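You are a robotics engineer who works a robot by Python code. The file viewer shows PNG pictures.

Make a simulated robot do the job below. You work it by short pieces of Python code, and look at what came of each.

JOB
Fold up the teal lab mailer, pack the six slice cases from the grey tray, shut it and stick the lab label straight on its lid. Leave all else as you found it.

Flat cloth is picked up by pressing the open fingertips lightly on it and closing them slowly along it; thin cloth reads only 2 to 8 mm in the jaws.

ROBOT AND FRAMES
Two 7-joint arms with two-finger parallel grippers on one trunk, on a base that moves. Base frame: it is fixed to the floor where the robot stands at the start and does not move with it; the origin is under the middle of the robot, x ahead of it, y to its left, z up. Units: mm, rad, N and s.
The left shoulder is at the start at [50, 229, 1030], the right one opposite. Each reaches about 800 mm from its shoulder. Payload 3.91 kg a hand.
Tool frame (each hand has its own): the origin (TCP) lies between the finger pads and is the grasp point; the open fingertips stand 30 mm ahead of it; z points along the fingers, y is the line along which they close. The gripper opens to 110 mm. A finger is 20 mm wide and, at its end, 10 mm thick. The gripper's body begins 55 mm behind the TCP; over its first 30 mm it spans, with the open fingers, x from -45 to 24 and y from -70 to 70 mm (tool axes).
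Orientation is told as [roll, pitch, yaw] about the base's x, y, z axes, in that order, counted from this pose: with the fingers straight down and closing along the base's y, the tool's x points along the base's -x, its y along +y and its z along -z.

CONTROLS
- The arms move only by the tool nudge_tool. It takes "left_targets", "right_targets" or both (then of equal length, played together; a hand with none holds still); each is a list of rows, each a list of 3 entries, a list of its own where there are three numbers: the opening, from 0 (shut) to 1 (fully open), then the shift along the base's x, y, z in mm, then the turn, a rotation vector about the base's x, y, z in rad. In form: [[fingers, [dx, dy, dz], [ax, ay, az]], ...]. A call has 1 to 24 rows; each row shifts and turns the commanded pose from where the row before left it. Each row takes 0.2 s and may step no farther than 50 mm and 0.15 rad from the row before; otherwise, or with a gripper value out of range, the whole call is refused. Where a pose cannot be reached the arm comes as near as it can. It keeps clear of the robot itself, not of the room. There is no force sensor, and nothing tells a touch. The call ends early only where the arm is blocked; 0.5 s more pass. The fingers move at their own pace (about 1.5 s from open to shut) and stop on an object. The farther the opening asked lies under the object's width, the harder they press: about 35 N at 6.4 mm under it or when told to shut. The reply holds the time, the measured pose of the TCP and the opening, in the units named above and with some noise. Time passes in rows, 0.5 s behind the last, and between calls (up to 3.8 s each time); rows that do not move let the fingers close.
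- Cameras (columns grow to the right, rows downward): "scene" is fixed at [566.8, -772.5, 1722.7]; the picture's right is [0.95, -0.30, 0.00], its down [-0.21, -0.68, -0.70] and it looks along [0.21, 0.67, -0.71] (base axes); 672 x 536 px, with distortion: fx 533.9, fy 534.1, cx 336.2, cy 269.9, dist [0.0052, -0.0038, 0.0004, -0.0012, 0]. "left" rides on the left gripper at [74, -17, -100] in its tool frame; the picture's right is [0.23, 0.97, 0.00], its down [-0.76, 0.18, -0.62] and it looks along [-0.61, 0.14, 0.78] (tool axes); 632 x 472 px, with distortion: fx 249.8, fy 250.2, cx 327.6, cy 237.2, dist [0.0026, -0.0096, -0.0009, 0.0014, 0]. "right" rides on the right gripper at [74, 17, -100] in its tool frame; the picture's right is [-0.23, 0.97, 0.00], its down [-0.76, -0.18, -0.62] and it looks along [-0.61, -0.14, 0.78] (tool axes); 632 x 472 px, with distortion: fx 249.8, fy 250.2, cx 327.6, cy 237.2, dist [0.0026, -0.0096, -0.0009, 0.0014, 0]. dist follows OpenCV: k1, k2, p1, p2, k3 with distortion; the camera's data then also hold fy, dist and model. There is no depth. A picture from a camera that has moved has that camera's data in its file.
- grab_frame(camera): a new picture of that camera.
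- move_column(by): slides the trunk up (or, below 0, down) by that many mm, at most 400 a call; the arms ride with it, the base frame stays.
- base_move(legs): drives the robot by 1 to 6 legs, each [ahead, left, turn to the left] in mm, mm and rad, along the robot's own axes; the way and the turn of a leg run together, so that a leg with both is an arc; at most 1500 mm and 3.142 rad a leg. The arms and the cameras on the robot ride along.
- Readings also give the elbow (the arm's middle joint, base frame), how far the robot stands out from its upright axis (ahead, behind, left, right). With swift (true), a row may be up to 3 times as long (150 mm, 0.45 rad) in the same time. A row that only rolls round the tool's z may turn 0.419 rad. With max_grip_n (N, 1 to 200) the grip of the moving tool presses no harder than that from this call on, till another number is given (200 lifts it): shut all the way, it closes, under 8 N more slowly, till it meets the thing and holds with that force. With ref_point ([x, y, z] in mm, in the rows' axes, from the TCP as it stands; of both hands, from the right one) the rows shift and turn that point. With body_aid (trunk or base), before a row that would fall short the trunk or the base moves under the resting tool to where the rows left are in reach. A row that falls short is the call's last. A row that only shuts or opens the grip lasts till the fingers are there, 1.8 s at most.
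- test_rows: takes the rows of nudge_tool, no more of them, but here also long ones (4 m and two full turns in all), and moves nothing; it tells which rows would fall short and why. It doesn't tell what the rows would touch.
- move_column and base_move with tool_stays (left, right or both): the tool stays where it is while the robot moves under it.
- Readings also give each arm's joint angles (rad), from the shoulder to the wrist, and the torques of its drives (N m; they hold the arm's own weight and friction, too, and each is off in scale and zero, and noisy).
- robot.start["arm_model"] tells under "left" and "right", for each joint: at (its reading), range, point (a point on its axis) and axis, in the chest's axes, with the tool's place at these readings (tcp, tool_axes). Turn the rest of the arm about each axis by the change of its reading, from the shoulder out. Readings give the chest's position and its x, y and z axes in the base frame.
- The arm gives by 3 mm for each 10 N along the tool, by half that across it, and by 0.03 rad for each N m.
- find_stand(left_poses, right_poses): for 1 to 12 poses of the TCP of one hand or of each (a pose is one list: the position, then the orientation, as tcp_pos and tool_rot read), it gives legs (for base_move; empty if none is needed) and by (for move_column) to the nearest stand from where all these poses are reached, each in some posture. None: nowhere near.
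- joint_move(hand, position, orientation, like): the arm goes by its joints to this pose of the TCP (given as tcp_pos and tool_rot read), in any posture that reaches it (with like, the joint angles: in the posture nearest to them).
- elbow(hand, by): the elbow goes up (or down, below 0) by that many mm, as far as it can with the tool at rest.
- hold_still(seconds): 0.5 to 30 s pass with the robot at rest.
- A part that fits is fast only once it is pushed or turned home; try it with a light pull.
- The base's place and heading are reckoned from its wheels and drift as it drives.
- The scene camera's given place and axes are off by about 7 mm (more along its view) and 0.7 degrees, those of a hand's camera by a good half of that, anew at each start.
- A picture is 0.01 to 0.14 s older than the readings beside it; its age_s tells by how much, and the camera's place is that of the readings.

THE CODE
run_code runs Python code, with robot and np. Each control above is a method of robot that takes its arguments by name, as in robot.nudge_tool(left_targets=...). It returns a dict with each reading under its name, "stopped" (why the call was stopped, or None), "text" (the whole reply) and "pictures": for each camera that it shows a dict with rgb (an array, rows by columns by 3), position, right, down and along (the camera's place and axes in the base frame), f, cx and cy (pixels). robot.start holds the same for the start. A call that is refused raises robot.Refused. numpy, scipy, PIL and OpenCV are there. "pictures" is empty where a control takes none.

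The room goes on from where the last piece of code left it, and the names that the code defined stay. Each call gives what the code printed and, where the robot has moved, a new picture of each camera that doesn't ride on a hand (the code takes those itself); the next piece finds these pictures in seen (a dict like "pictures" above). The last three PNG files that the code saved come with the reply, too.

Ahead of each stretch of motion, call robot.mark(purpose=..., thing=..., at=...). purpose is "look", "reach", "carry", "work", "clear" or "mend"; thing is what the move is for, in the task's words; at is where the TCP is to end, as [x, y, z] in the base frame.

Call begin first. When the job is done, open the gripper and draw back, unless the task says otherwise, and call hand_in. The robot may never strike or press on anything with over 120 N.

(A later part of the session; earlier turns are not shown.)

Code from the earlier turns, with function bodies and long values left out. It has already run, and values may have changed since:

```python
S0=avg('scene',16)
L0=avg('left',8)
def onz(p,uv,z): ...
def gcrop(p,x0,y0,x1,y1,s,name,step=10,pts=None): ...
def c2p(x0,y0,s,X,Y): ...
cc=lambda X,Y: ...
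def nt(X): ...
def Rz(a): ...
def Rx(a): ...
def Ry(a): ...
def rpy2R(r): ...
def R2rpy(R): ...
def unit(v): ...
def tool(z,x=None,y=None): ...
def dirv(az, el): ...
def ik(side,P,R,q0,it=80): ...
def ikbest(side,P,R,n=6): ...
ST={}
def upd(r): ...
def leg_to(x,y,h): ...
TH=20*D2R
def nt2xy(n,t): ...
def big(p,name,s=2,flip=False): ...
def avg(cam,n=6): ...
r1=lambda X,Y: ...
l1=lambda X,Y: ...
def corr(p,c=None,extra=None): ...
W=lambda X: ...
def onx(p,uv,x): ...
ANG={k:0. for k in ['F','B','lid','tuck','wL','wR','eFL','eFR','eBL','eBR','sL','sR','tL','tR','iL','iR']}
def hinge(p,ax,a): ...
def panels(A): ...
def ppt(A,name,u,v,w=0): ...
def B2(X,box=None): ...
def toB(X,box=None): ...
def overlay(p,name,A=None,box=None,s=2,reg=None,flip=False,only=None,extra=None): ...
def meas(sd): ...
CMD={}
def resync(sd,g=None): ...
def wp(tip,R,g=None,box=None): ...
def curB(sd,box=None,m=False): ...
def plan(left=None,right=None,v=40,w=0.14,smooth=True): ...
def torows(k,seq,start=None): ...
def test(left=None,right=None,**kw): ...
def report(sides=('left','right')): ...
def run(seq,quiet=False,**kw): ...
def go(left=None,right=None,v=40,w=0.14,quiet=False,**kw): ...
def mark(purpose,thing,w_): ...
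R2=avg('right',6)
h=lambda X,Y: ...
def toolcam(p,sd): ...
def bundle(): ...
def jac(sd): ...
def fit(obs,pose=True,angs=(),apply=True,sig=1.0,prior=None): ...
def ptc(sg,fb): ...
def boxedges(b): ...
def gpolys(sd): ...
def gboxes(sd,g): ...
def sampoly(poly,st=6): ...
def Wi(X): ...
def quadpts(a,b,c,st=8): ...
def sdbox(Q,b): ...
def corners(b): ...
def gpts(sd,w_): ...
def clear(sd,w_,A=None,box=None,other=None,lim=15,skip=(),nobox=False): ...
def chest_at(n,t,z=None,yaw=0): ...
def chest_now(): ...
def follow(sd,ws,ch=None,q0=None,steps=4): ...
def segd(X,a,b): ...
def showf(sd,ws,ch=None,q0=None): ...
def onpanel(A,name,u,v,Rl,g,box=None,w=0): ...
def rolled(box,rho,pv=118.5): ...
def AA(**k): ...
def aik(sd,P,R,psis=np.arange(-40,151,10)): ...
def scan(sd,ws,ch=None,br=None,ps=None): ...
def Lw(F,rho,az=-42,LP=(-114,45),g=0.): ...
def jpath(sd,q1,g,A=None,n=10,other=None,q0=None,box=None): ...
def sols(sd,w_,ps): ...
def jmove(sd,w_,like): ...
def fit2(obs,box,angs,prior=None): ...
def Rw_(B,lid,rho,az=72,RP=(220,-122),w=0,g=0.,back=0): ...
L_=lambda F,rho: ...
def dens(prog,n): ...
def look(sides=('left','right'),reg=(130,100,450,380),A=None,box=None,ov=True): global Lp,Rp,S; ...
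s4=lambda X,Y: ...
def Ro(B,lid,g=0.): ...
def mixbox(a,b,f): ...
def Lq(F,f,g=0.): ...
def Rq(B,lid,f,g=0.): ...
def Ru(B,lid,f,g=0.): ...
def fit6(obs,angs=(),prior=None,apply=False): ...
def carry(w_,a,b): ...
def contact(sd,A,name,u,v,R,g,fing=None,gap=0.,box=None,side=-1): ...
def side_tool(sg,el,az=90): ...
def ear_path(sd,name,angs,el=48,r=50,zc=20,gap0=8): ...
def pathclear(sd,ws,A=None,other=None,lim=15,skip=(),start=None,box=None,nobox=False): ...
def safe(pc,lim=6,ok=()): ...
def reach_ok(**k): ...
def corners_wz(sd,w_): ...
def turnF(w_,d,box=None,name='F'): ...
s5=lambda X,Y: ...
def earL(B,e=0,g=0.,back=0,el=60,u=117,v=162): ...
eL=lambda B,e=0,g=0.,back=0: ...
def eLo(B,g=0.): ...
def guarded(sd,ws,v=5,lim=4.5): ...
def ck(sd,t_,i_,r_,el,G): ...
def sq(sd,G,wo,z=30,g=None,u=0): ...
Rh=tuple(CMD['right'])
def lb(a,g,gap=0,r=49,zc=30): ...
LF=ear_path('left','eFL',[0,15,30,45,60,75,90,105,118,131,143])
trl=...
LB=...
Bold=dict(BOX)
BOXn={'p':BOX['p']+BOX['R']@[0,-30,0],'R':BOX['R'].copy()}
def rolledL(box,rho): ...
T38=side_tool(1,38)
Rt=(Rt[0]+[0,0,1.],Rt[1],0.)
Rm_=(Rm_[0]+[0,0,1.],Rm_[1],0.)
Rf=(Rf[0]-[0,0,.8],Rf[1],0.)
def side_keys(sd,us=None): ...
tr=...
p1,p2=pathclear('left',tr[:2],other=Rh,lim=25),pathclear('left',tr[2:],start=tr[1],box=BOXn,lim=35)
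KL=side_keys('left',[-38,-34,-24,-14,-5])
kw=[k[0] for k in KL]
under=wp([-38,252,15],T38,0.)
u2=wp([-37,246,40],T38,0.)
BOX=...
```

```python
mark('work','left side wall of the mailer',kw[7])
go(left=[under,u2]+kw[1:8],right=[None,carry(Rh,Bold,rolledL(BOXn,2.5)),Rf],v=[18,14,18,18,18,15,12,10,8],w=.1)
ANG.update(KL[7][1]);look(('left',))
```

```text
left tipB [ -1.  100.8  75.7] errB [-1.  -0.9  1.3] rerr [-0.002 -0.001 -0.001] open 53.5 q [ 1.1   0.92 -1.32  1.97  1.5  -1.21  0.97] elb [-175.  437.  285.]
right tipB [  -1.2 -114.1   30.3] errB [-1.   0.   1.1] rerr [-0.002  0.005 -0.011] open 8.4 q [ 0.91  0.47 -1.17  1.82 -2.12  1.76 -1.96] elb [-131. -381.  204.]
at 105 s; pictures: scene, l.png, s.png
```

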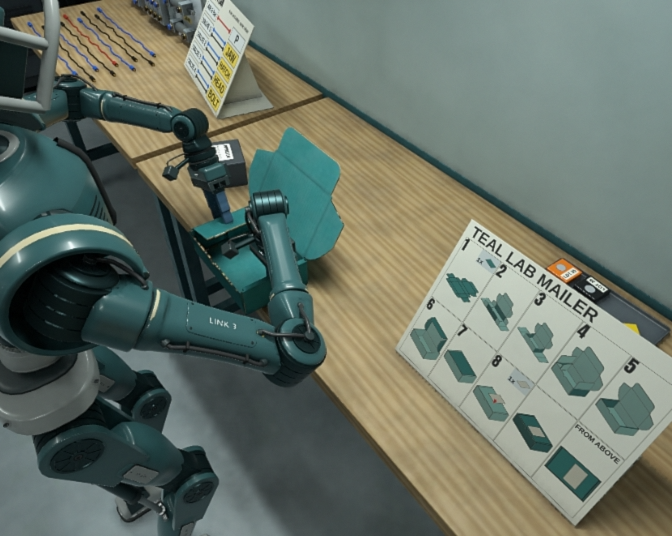

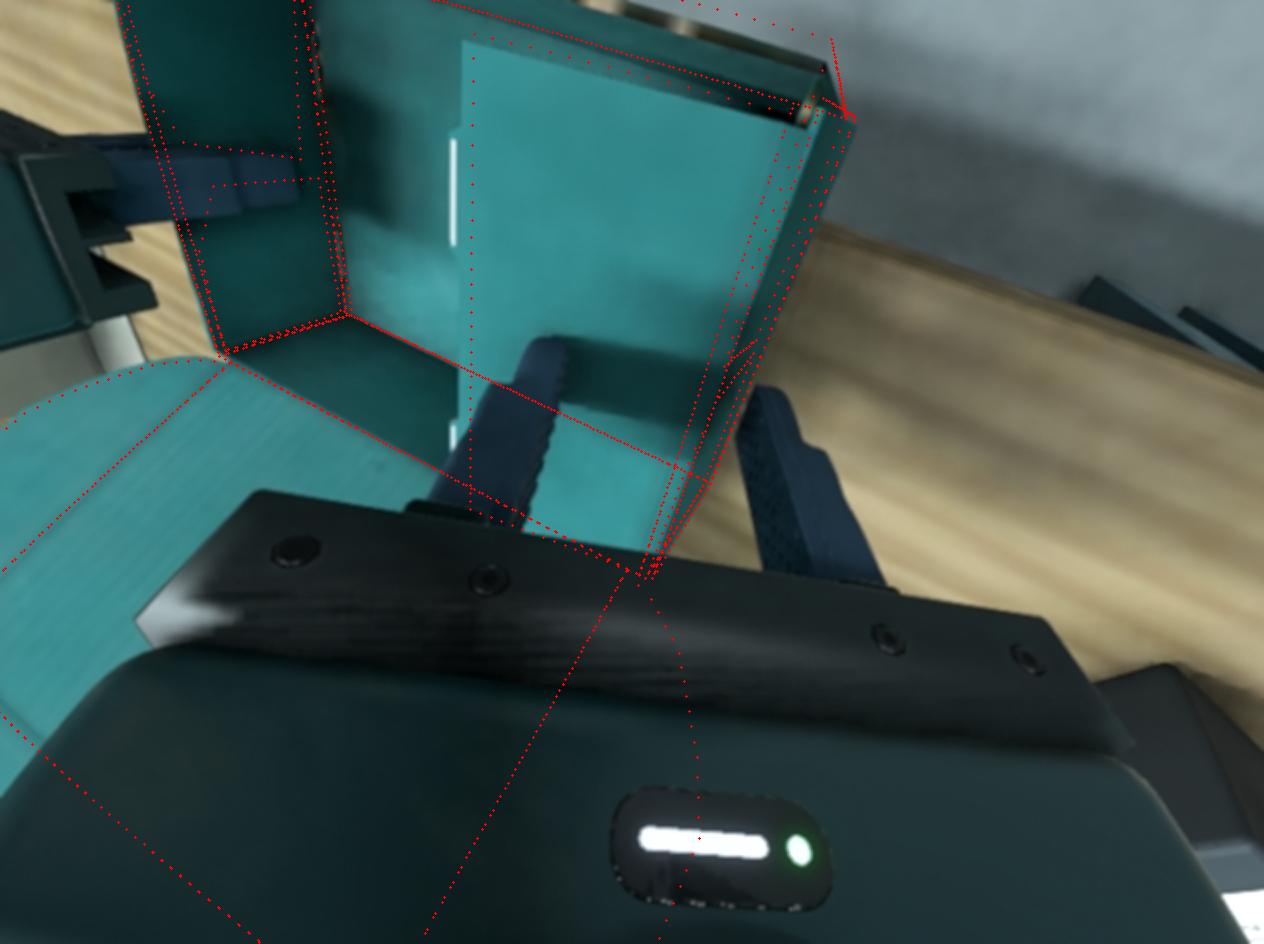

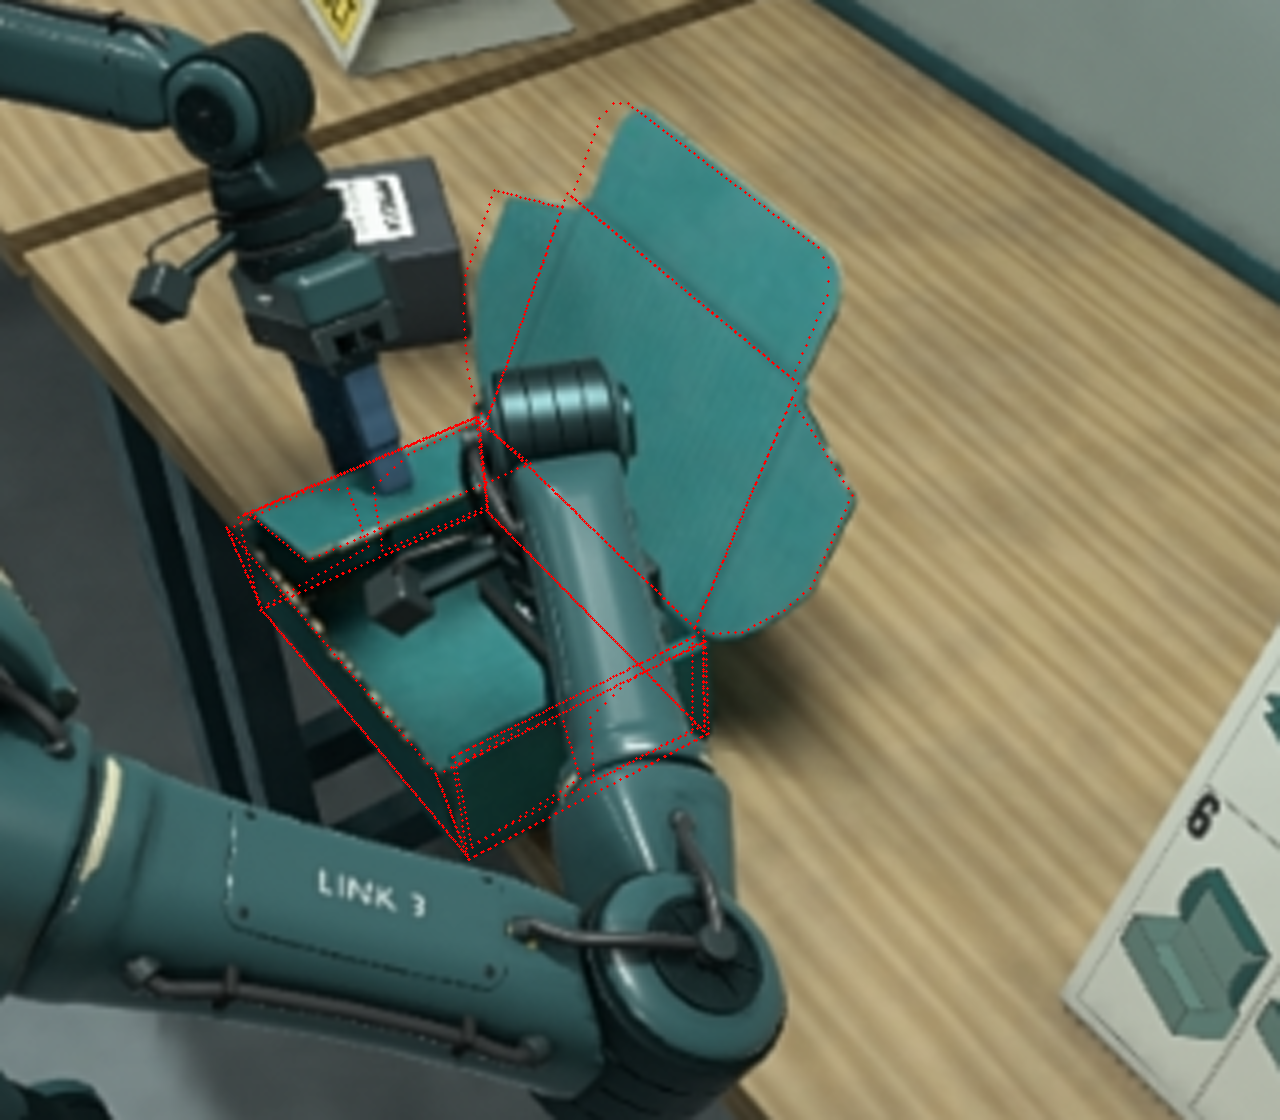

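```python
def guarded(sd,ws,v=5,lim=4.5):
    for w_ in ws:
        go(**{sd:[w_]},v=v,w=.07,quiet=True)
        e=(meas(sd)[0]-CMD[sd][0])@BOX['R'];print(e.round(1),[tuple(map(float,c)) for c in corners_wz(sd,(*meas(sd),ST[sd+'_opening']/110))],ST[sd+'_joint torques'][:4])
        if np.linalg.norm(e)>lim+1: print('held back');return False
    return True
mark('work','left roll-over panel of the mailer',sq('left',10,119))
ok=guarded('left',kw[8:10],v=6)
if ok:
    go(left=kw[10:],v=6,w=.07)
    if abs((meas('left')[0]-CMD['left'][0])[2])<4:
        go(left=[sq('left',G,119.5) for G in (38,31,24,18)]+[sq('left',12,119.5,g=.1),sq('left',10,119.5,g=0.)],v=4)
ANG.update(sL=90,tL=90,iL=90);look(ov=False)
```

```text
[-1.6 -1.1  0.2] [(76.4, 70.3), (123.9, 56.6)] [13.4, 2.92, 3.4, 0.42]
[ 0.4 -0.8  1.7] [(74.8, 60.4), (123.5, 51.7)] [13.71, 2.45, 3.18, 0.79]
left tipB [ -0.8 100.3  31.8] errB [-0.8 -0.5  1.2] rerr [-0.002  0.002 -0.001] open 46.0 q [ 1.2   0.66 -1.52  1.88  1.24 -1.49  1.23] elb [-119.  378.  280.]
left tipB [ -0.4 114.4  30.9] errB [-0.5 -0.2  0.9] rerr [ 0.004 -0.002 -0.001] open 8.4 q [ 1.19  0.71 -1.51  1.9   1.24 -1.49  1.2 ] elb [-126.  390.  282.]
at 111 s; pictures: scene, l.png, r.png, s.png
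```

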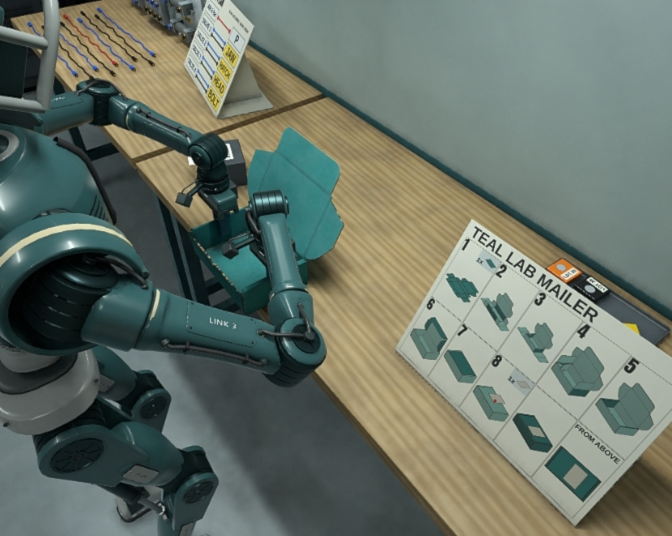

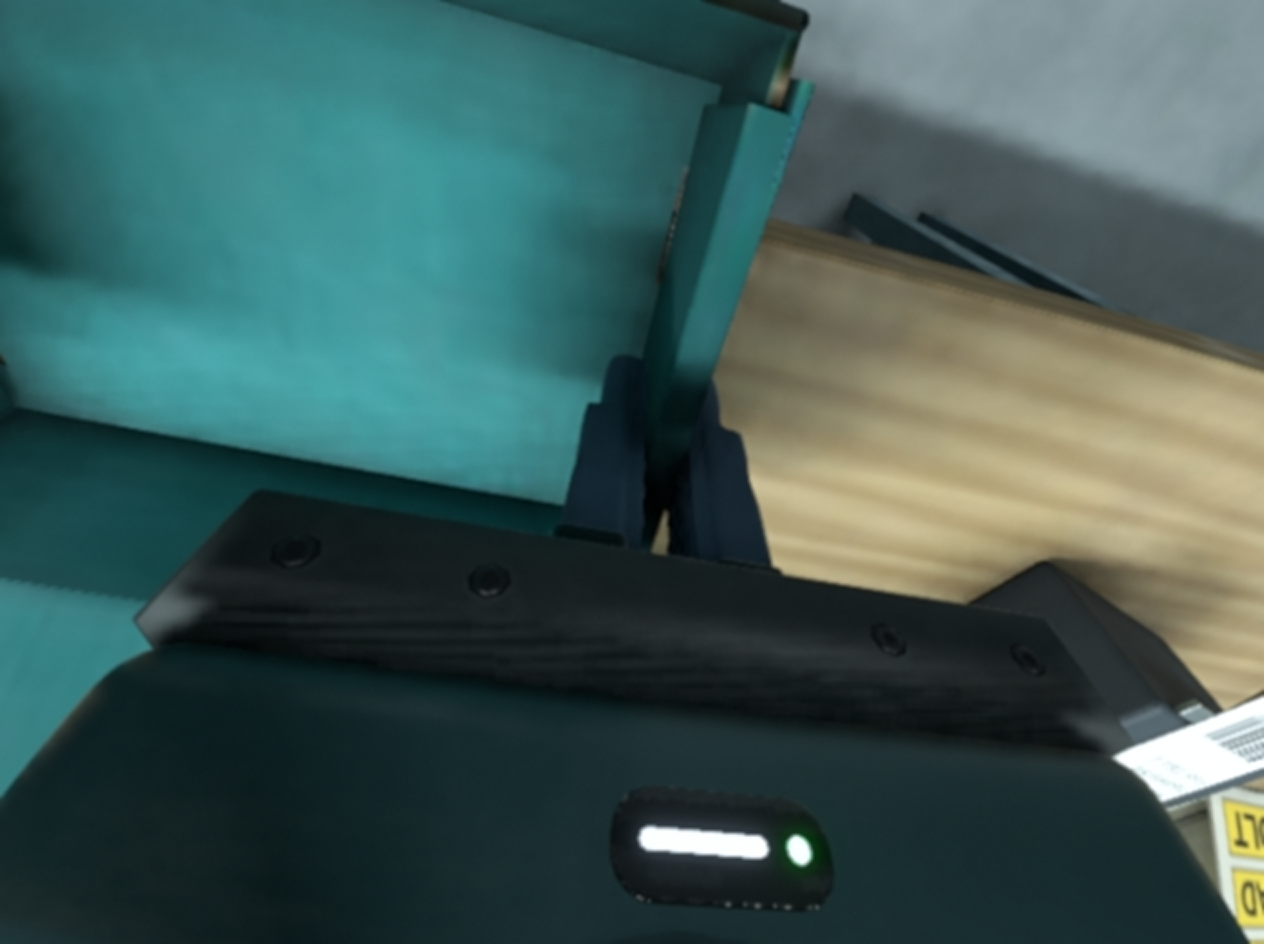

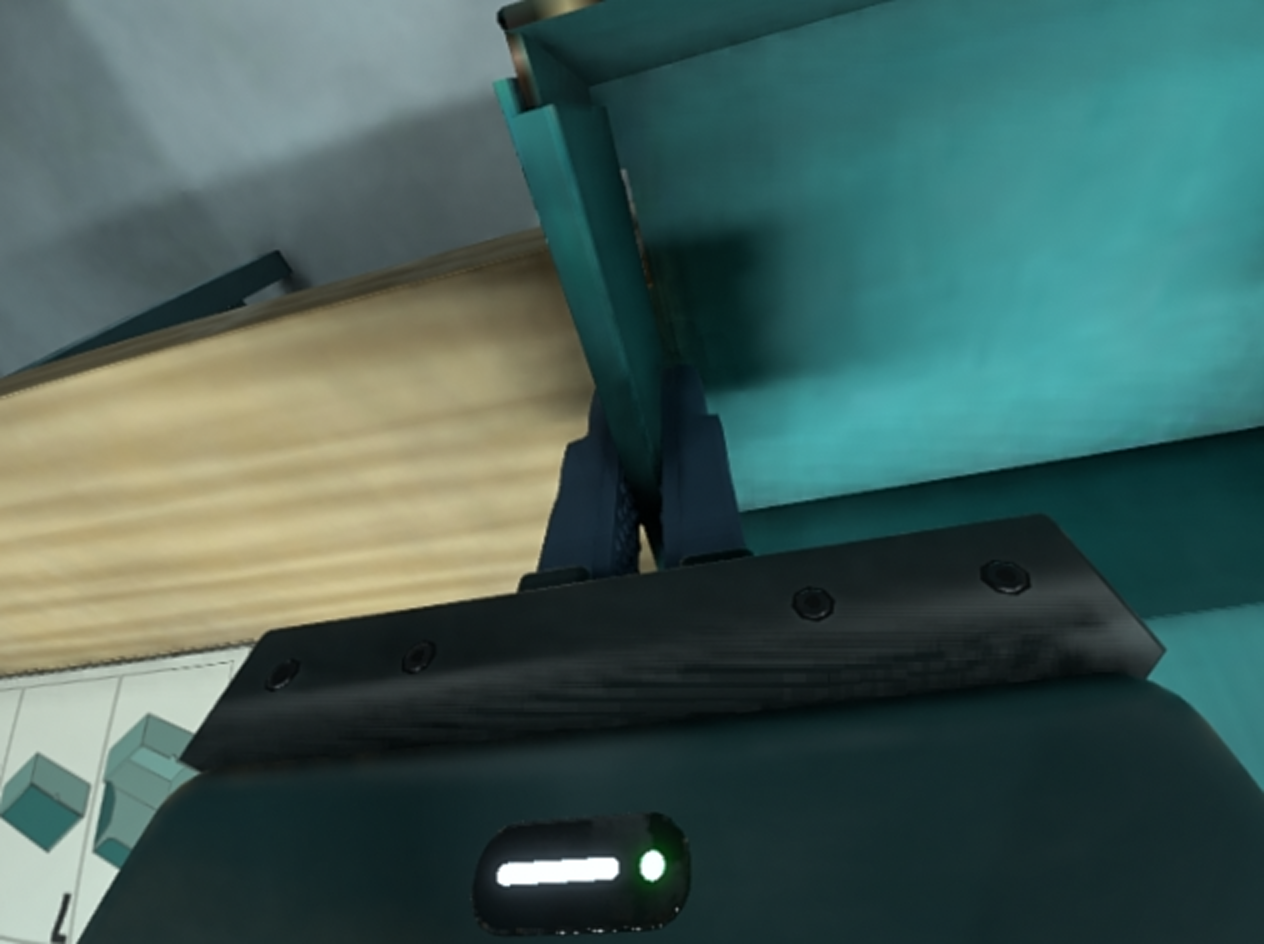

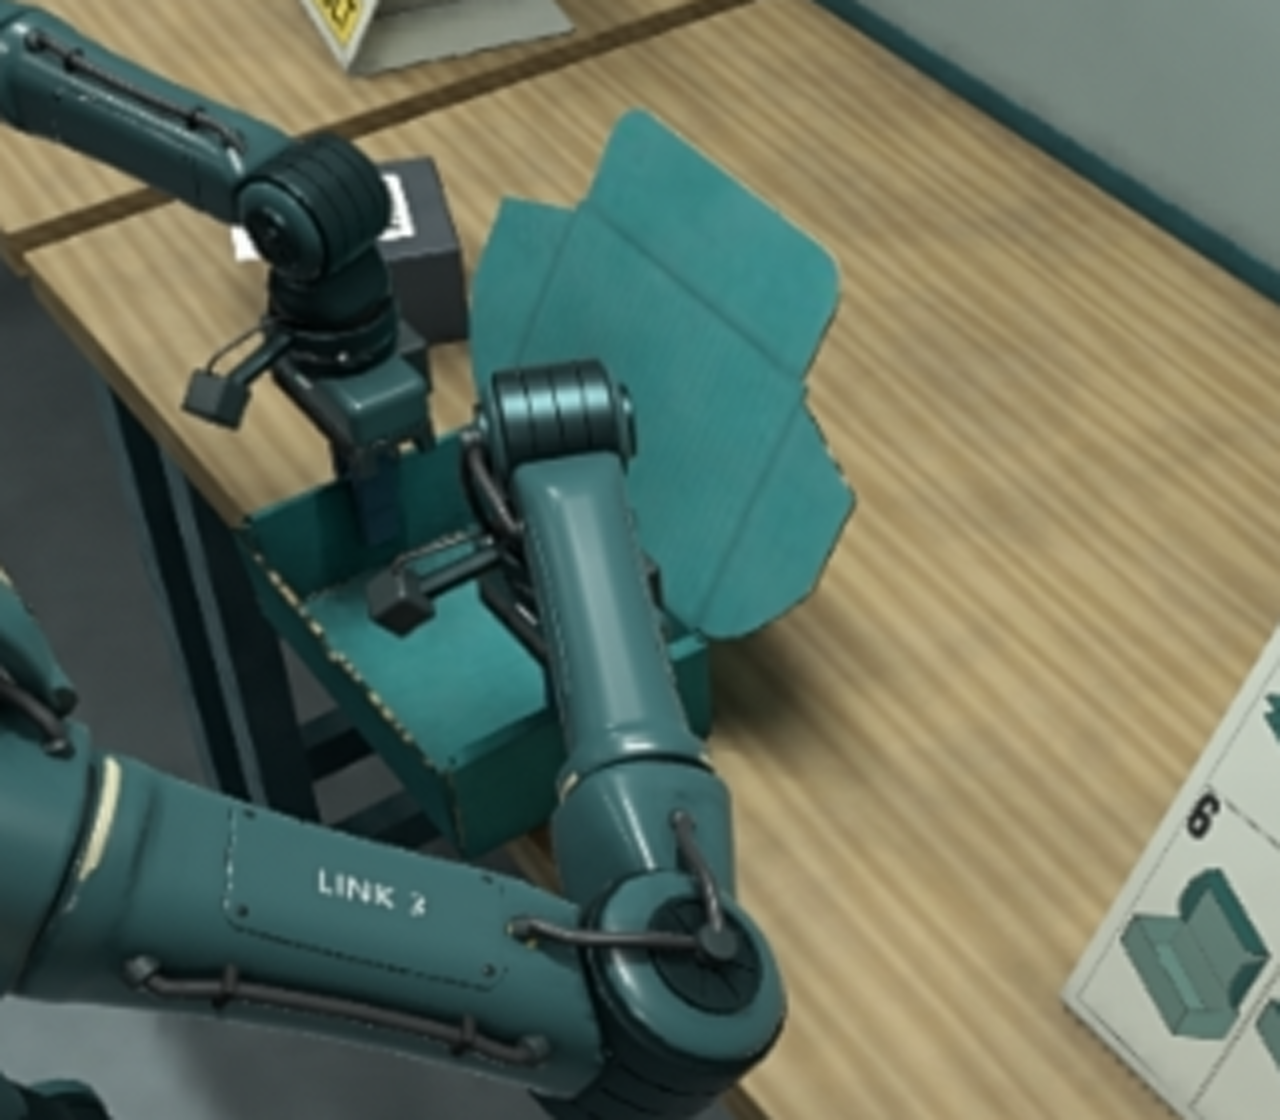

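```python
t8=lambda X,Y:c2p(530,240,8,X,Y);r8=lambda X,Y:c2p(0,270,8,X,Y)
cS,cR=corr(S0),corr(R2)
for nm,uvs in {'red bottom':[(305,555),(558,548),(725,628)],'blue b':[(785,537)],'yellow b':[(80,598),(385,660)],'green b':[(70,572)]}.items(): print(nm,[W(onz(cR,r8(*u),863))[:2].round(0).tolist() for u in uvs])
for nm,uvs in {'tray b':[(10,432),(800,413),(880,425),(985,490)]}.items(): print(nm,[W(onz(cR,r8(*u),860))[:2].round(0).tolist() for u in uvs])
for z in (880,885):
  print('z',z)
  for nm,uvs in {'red top':[(258,630),(520,638),(720,712),(488,722)],'blue':[(745,610),(718,690)],'yellow':[(33,665),(358,715),(343,783),(35,725)],'green':[(25,648)]}.items(): print(nm,[W(onz(cR,r8(*u),z))[:2].round(0).tolist() for u in uvs])
  for nm,uvs in {'orange':[(260,146),(418,258),(296,345),(133,228)],'black':[(482,287),(640,402),(522,480),(355,365)],'yellow':[(848,672),(880,757),(745,662)]}.items(): print(nm,[W(onz(cS,t8(*u),z))[:2].round(0).tolist() for u in uvs])
print('tray rim',[W(onz(cS,t8(*u),872))[:2].round(0).tolist() for u in [(1120,715),(1000,835),(420,262)]],[W(onz(cR,r8(*u),872))[:2].round(0).tolist() for u in [(10,477),(820,465),(945,530)]])
print('wall',[W(onz(cS,uv,860)).round(0) for uv in [(329,97),(672,352),t8(140,0)]])
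print('green',W(onz(corr(L0),c2p(0,260,7,180,642),883)))
```

```text
red bottom [[1099.0, -674.0], [1098.0, -620.0], [1144.0, -620.0]]
blue b [[1095.0, -573.0]]
yellow b [[1122.0, -746.0], [1160.0, -709.0]]
green b [[1108.0, -734.0]]
tray b [[1049.0, -690.0], [1047.0, -538.0], [1053.0, -527.0], [1083.0, -527.0]]
z 880
red top [[1093.0, -666.0], [1099.0, -618.0], [1144.0, -612.0], [1148.0, -665.0]]
blue [[1086.0, -565.0], [1130.0, -602.0]]
yellow [[1113.0, -734.0], [1143.0, -689.0], [1190.0, -735.0], [1151.0, -772.0]]
green [[1103.0, -726.0]]
orange [[1241.0, -536.0], [1238.0, -590.0], [1181.0, -591.0], [1183.0, -535.0]]
black [[1243.0, -608.0], [1240.0, -660.0], [1188.0, -657.0], [1188.0, -605.0]]
yellow [[1198.0, -747.0], [1179.0, -767.0], [1180.0, -729.0]]
z 885
red top [[1079.0, -650.0], [1084.0, -603.0], [1128.0, -597.0], [1132.0, -649.0]]
blue [[1072.0, -552.0], [1115.0, -588.0]]
yellow [[1098.0, -715.0], [1127.0, -672.0], [1173.0, -716.0], [1134.0, -752.0]]
green [[1089.0, -708.0]]
orange [[1235.0, -538.0], [1233.0, -592.0], [1176.0, -593.0], [1177.0, -537.0]]
black [[1237.0, -610.0], [1234.0, -661.0], [1183.0, -659.0], [1183.0, -607.0]]
yellow [[1193.0, -748.0], [1174.0, -768.0], [1174.0, -730.0]]
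tray rim [[1251.0, -795.0], [1190.0, -797.0], [1247.0, -589.0]] [[1041.0, -672.0], [1041.0, -524.0], [1071.0, -521.0]]
wall [array([1286.,  427.,  860.]), array([1212., -828.,  860.]), array([1289., -465.,  860.])]
green [1037.12628977 -760.56936053  883.        ]
at 111 s; pictures: none, as the robot has not moved
```

```python
PACK={'p':np.r_[nt2xy(745,25),859.3],'R':Rz(TH)}
Lh=tuple(CMD['left']);Rh=tuple(CMD['right'])
def lifted(b,dz): return {'p':b['p']+[0,0,dz],'R':b['R']}
mid=[lifted(mixbox(BOX,PACK,.1),5),lifted(mixbox(BOX,PACK,.9),5),lifted(PACK,-.3)]
lw=[carry(Lh,BOX,b) for b in mid];rw=[carry(Rh,BOX,b) for b in mid]
print(clear('left',(lw[-1][0],lw[-1][1],.3),box=PACK,nobox=True,lim=40))
if reach_ok(left=lw,right=rw):
    mark('carry','teal lab mailer',rw[-1])
    go(left=lw,right=rw,v=[10,30,8],quiet=True)
    BOX=dict(PACK)
    mark('clear','teal lab mailer',rw[-1])
    go(left=[(lw[-1][0],lw[-1][1],.27)],right=[(rw[-1][0],rw[-1][1],.27)])
    look(ov=False,reg=(130,80,450,360))
```

```text
{'disp': (12, 'F+'), 'table': (29, 'f-')}
every row is in reach
left tipB [ -1.  113.5  29.2] errB [-1.1 -1.2 -0.5] rerr [ 0.005 -0.003  0.002] open 29.6 q [ 1.23  0.86 -1.46  1.51  1.35 -1.41  0.66] elb [-246.  279.  304.]
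right tipB [  -1.3 -115.8   28.2] errB [-1.1 -1.8 -0.7] rerr [ 0.     0.006 -0.007] open 30.3 q [ 1.11 -0.08 -1.23  1.03 -2.15  1.63 -2.13] elb [-174. -358.  241.]
at 114 s; pictures: scene, l.png, r.png, s.png
```

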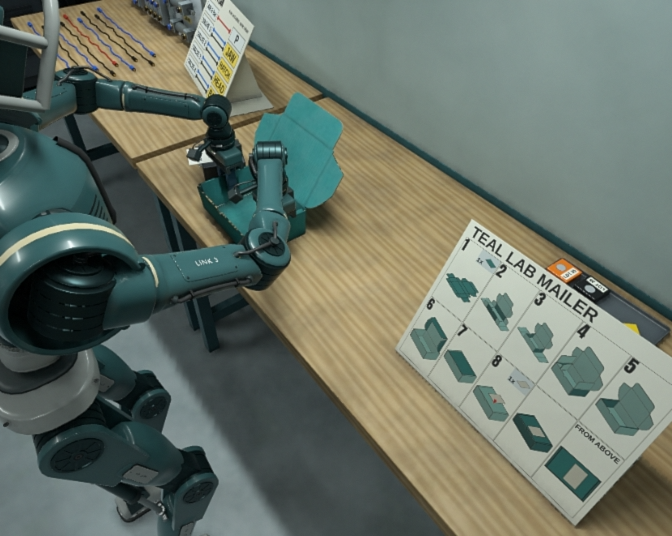

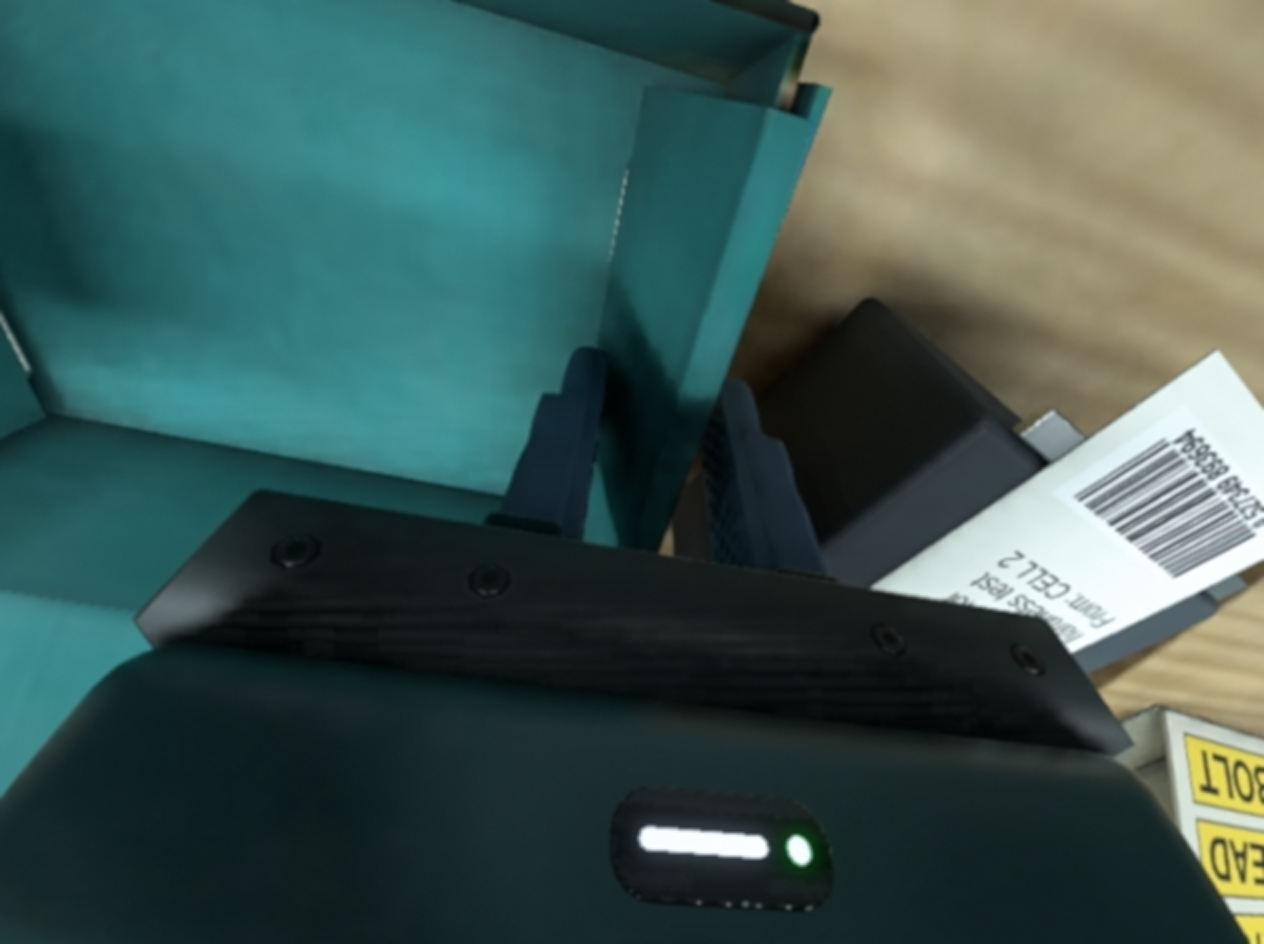

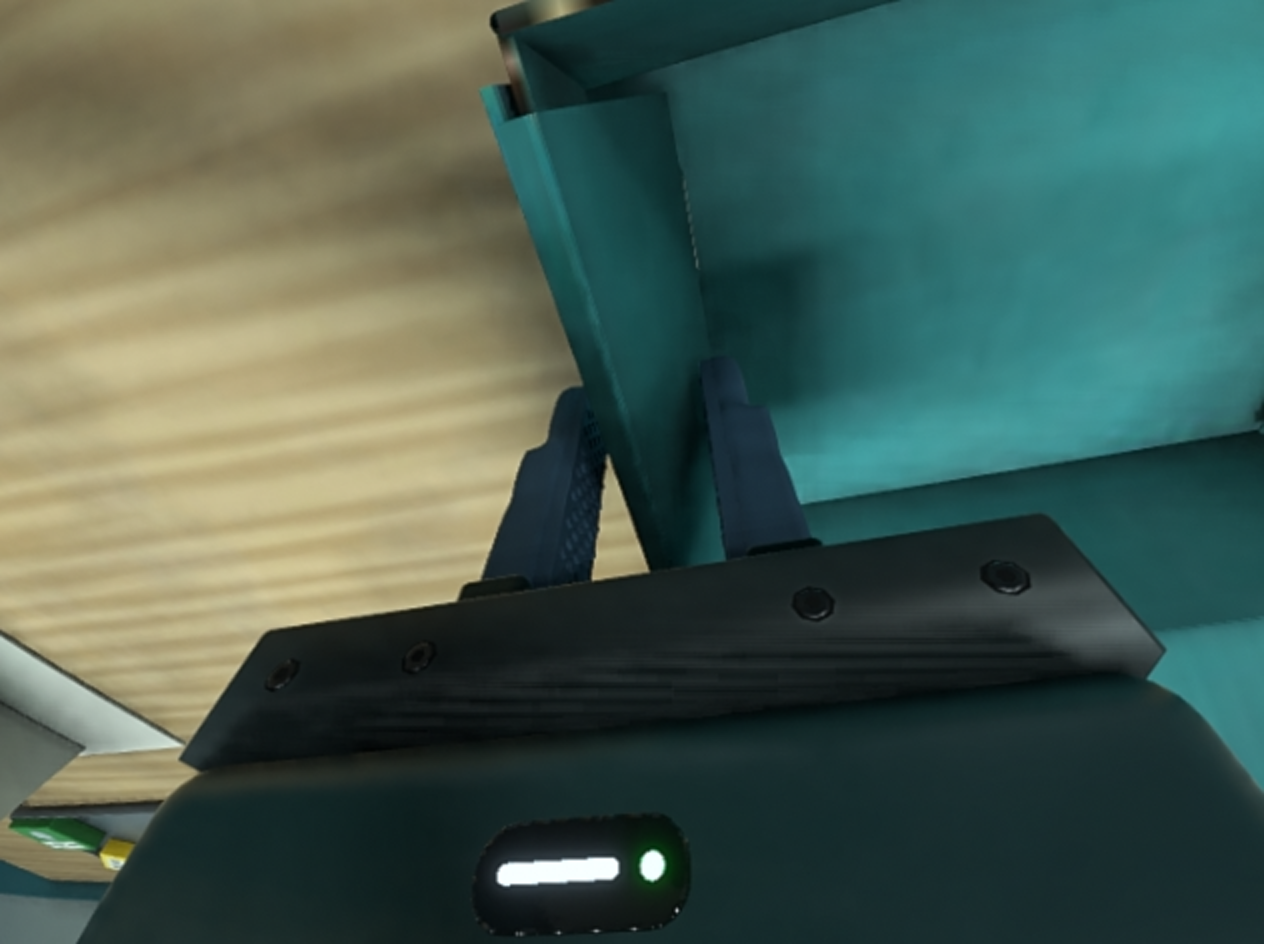

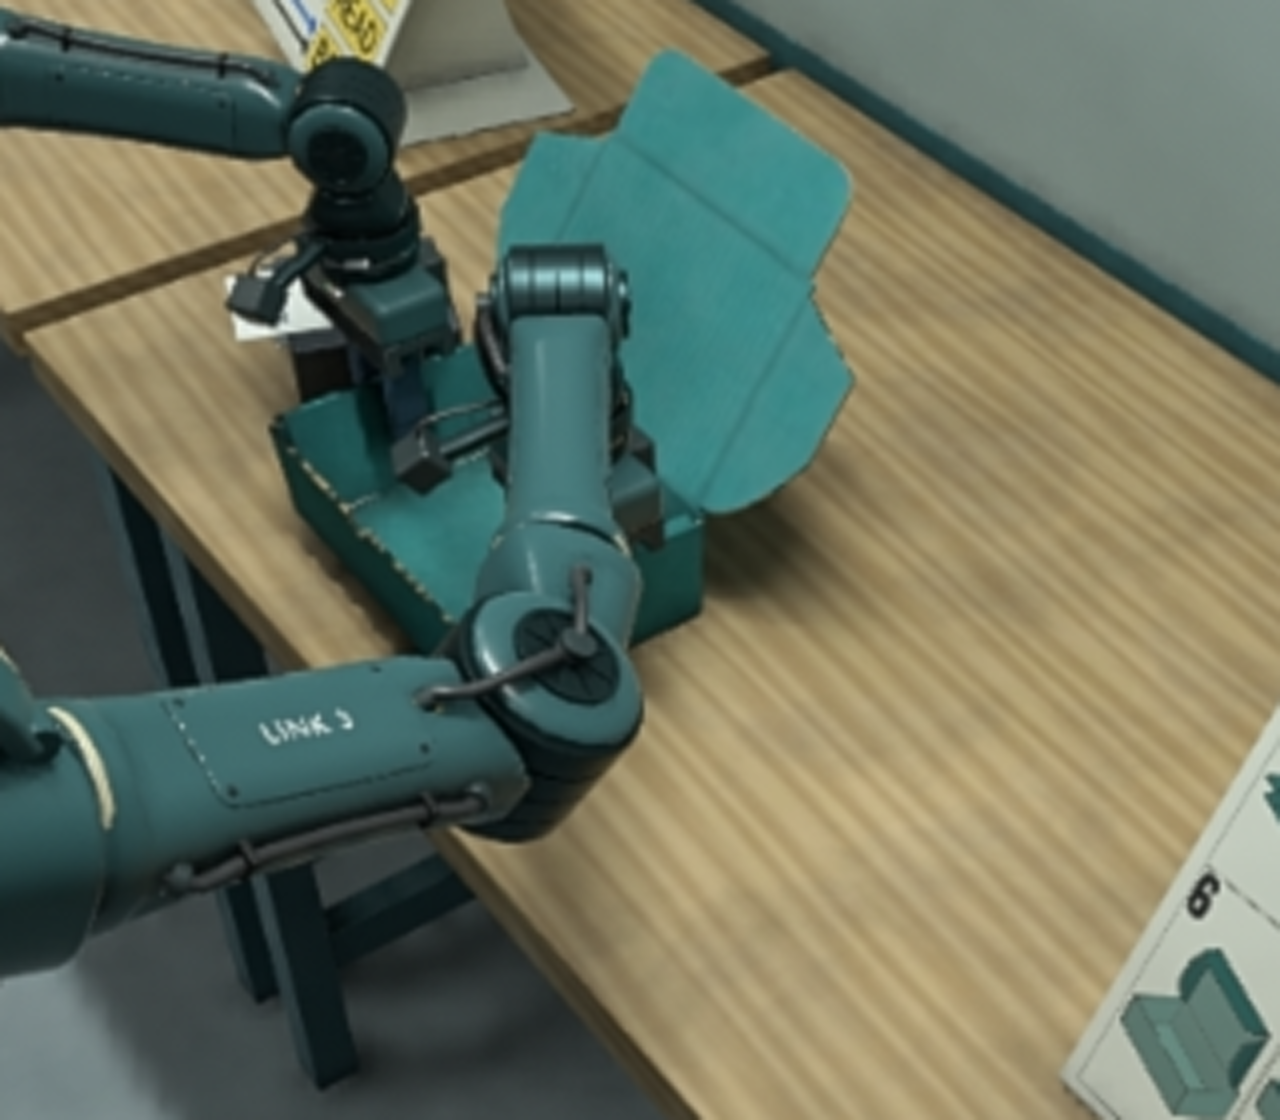

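```python
import inspect
print(BOX, ANG)
look(('left','right'))
```

```text
{'p': array([691.5204989, 278.2973223, 859.3      ]), 'R': array([[ 0.93969262, -0.34202014,  0.        ],
       [ 0.34202014,  0.93969262,  0.        ],
       [ 0.        ,  0.        ,  1.        ]])} {'F': 82, 'B': 89, 'lid': -26, 'tuck': 0.0, 'wL': 0, 'wR': 0, 'eFL': 90, 'eFR': 90, 'eBL': 90, 'eBR': 90, 'sL': 90, 'sR': 90, 'tL': 90, 'tR': 90, 'iL': 90, 'iR': 90}
at 114 s; pictures: l.png, r.png, s.png
```

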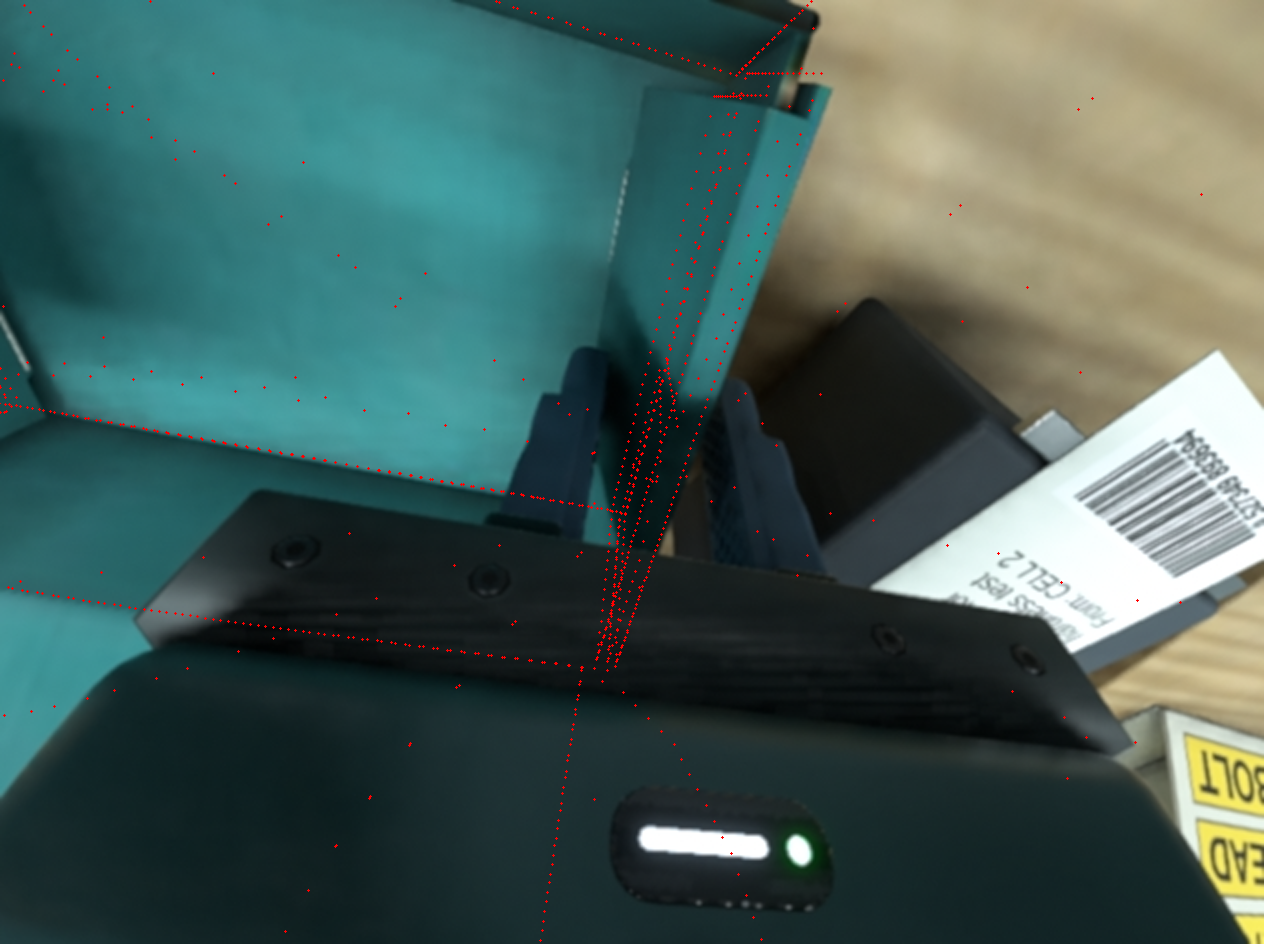

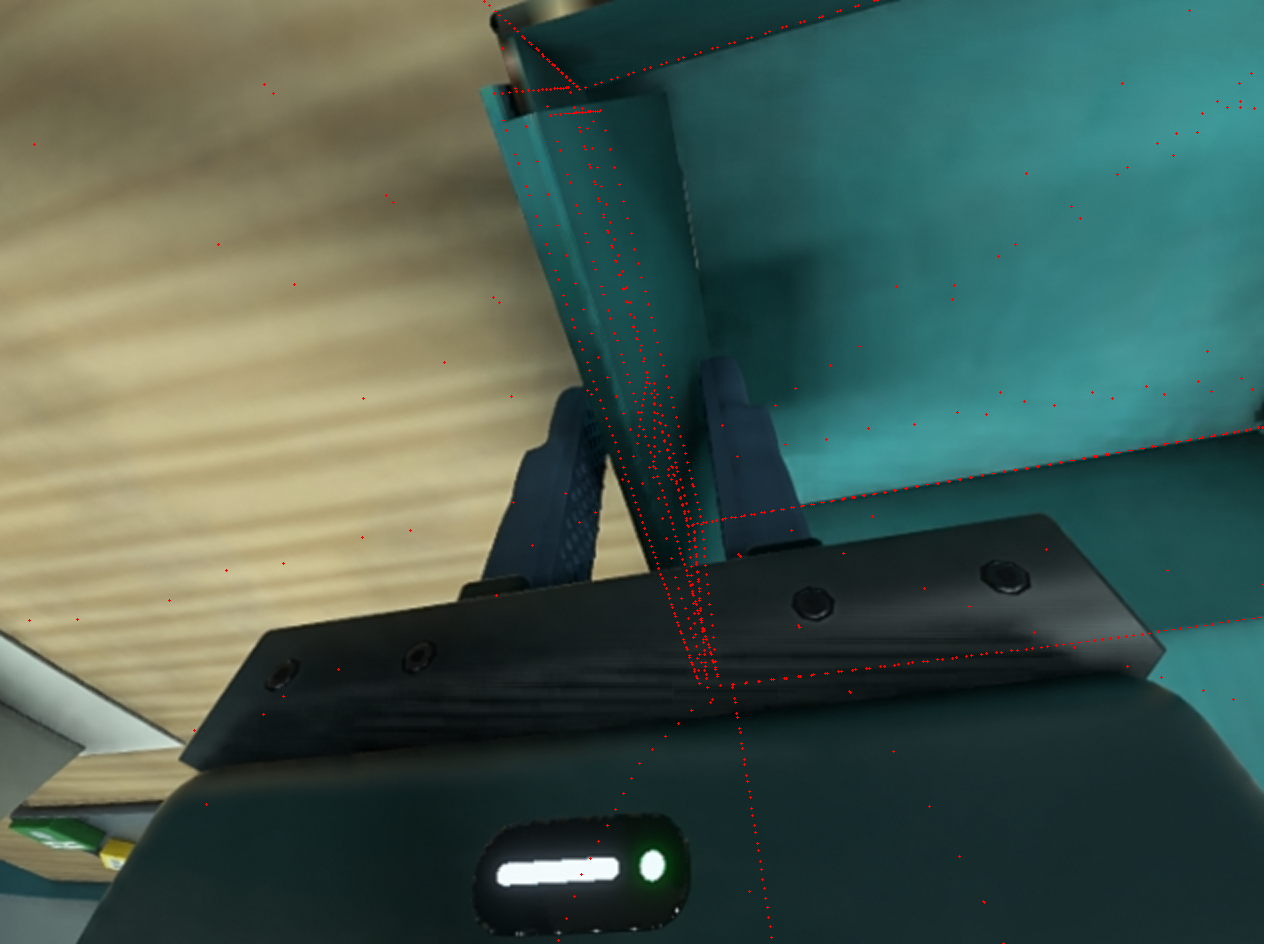

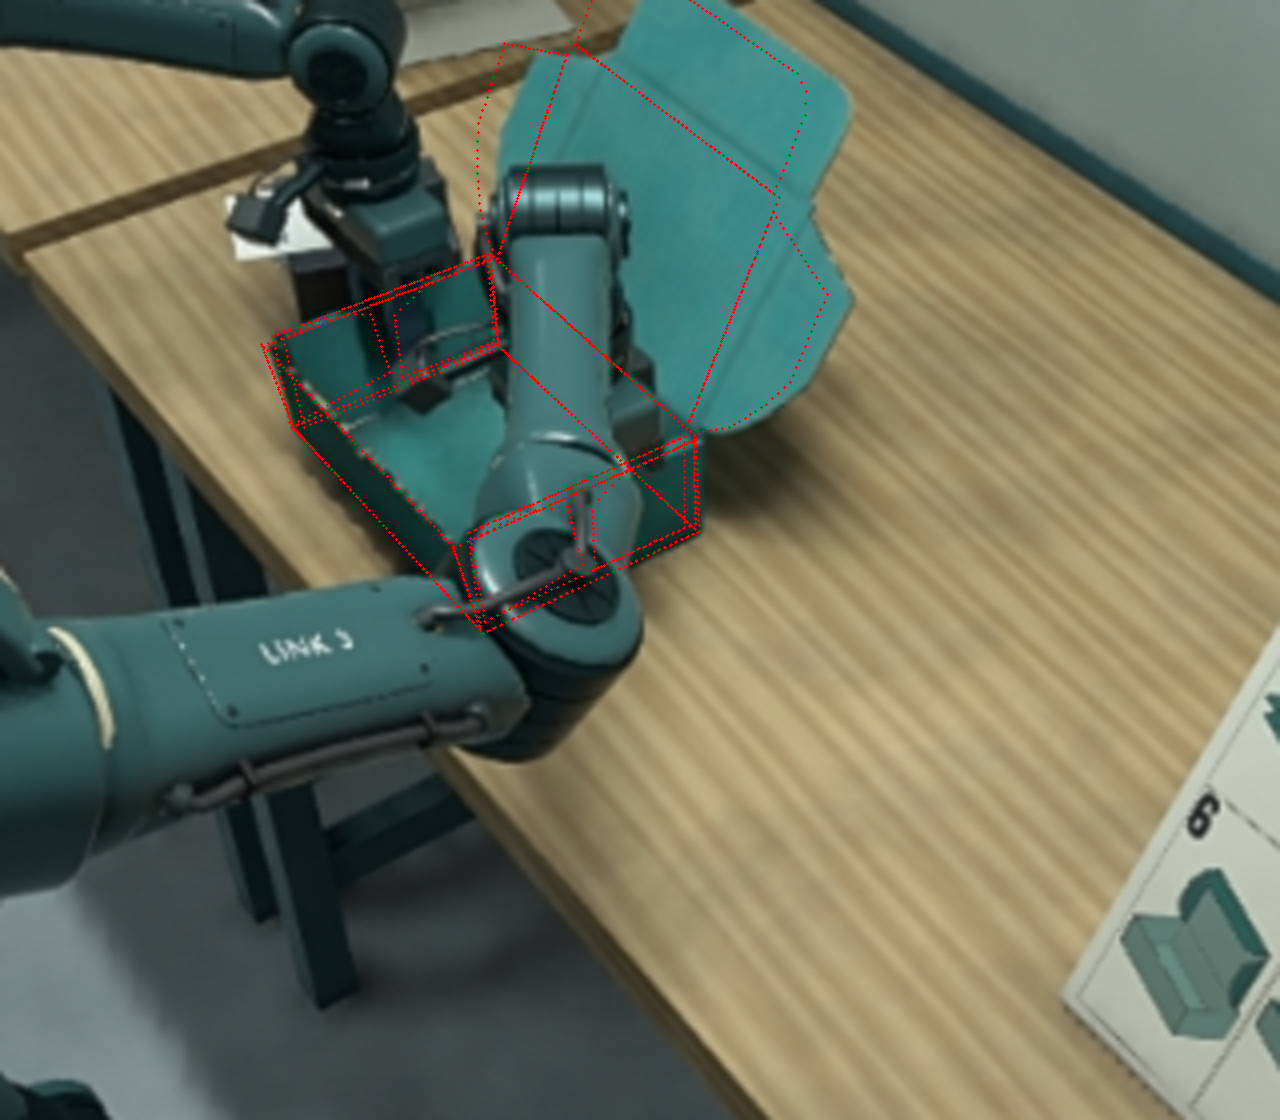

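```python
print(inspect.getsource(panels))
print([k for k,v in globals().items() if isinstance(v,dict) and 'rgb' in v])
Lp=avg('left',10);Rp=avg('right',10)
Lopen,Ropen=Lp,Rp
gcrop(Lp,270,0,430,200,6,'l.png');gcrop(Rp,230,0,390,200,6,'r.png')
```

```text
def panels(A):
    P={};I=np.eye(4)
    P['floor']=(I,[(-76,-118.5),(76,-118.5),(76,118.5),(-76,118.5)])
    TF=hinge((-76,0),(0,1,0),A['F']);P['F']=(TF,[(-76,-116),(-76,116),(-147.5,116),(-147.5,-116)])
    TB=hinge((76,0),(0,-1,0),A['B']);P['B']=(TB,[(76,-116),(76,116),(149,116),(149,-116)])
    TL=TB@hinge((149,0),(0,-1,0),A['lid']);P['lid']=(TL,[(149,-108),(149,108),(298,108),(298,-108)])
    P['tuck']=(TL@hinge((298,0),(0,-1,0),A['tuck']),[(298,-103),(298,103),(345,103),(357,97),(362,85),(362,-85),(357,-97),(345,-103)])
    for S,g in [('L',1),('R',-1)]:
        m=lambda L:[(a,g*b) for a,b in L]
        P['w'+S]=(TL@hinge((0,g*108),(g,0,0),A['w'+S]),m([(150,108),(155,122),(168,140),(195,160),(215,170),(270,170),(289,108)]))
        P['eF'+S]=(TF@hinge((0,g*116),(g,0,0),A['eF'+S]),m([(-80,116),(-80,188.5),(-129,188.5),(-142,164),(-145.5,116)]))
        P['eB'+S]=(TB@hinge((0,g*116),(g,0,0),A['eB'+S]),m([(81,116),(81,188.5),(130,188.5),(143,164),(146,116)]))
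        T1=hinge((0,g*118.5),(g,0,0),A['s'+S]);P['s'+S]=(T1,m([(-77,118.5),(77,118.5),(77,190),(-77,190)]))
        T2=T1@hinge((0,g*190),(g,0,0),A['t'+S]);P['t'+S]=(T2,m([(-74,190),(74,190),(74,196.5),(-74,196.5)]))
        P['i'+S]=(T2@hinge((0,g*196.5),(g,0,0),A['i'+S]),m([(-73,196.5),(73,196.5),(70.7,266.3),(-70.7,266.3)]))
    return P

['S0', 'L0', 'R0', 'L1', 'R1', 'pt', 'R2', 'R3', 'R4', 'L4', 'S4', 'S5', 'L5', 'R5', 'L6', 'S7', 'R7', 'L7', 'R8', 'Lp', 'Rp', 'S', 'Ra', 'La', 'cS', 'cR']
at 114 s; pictures: l.png, r.png
```

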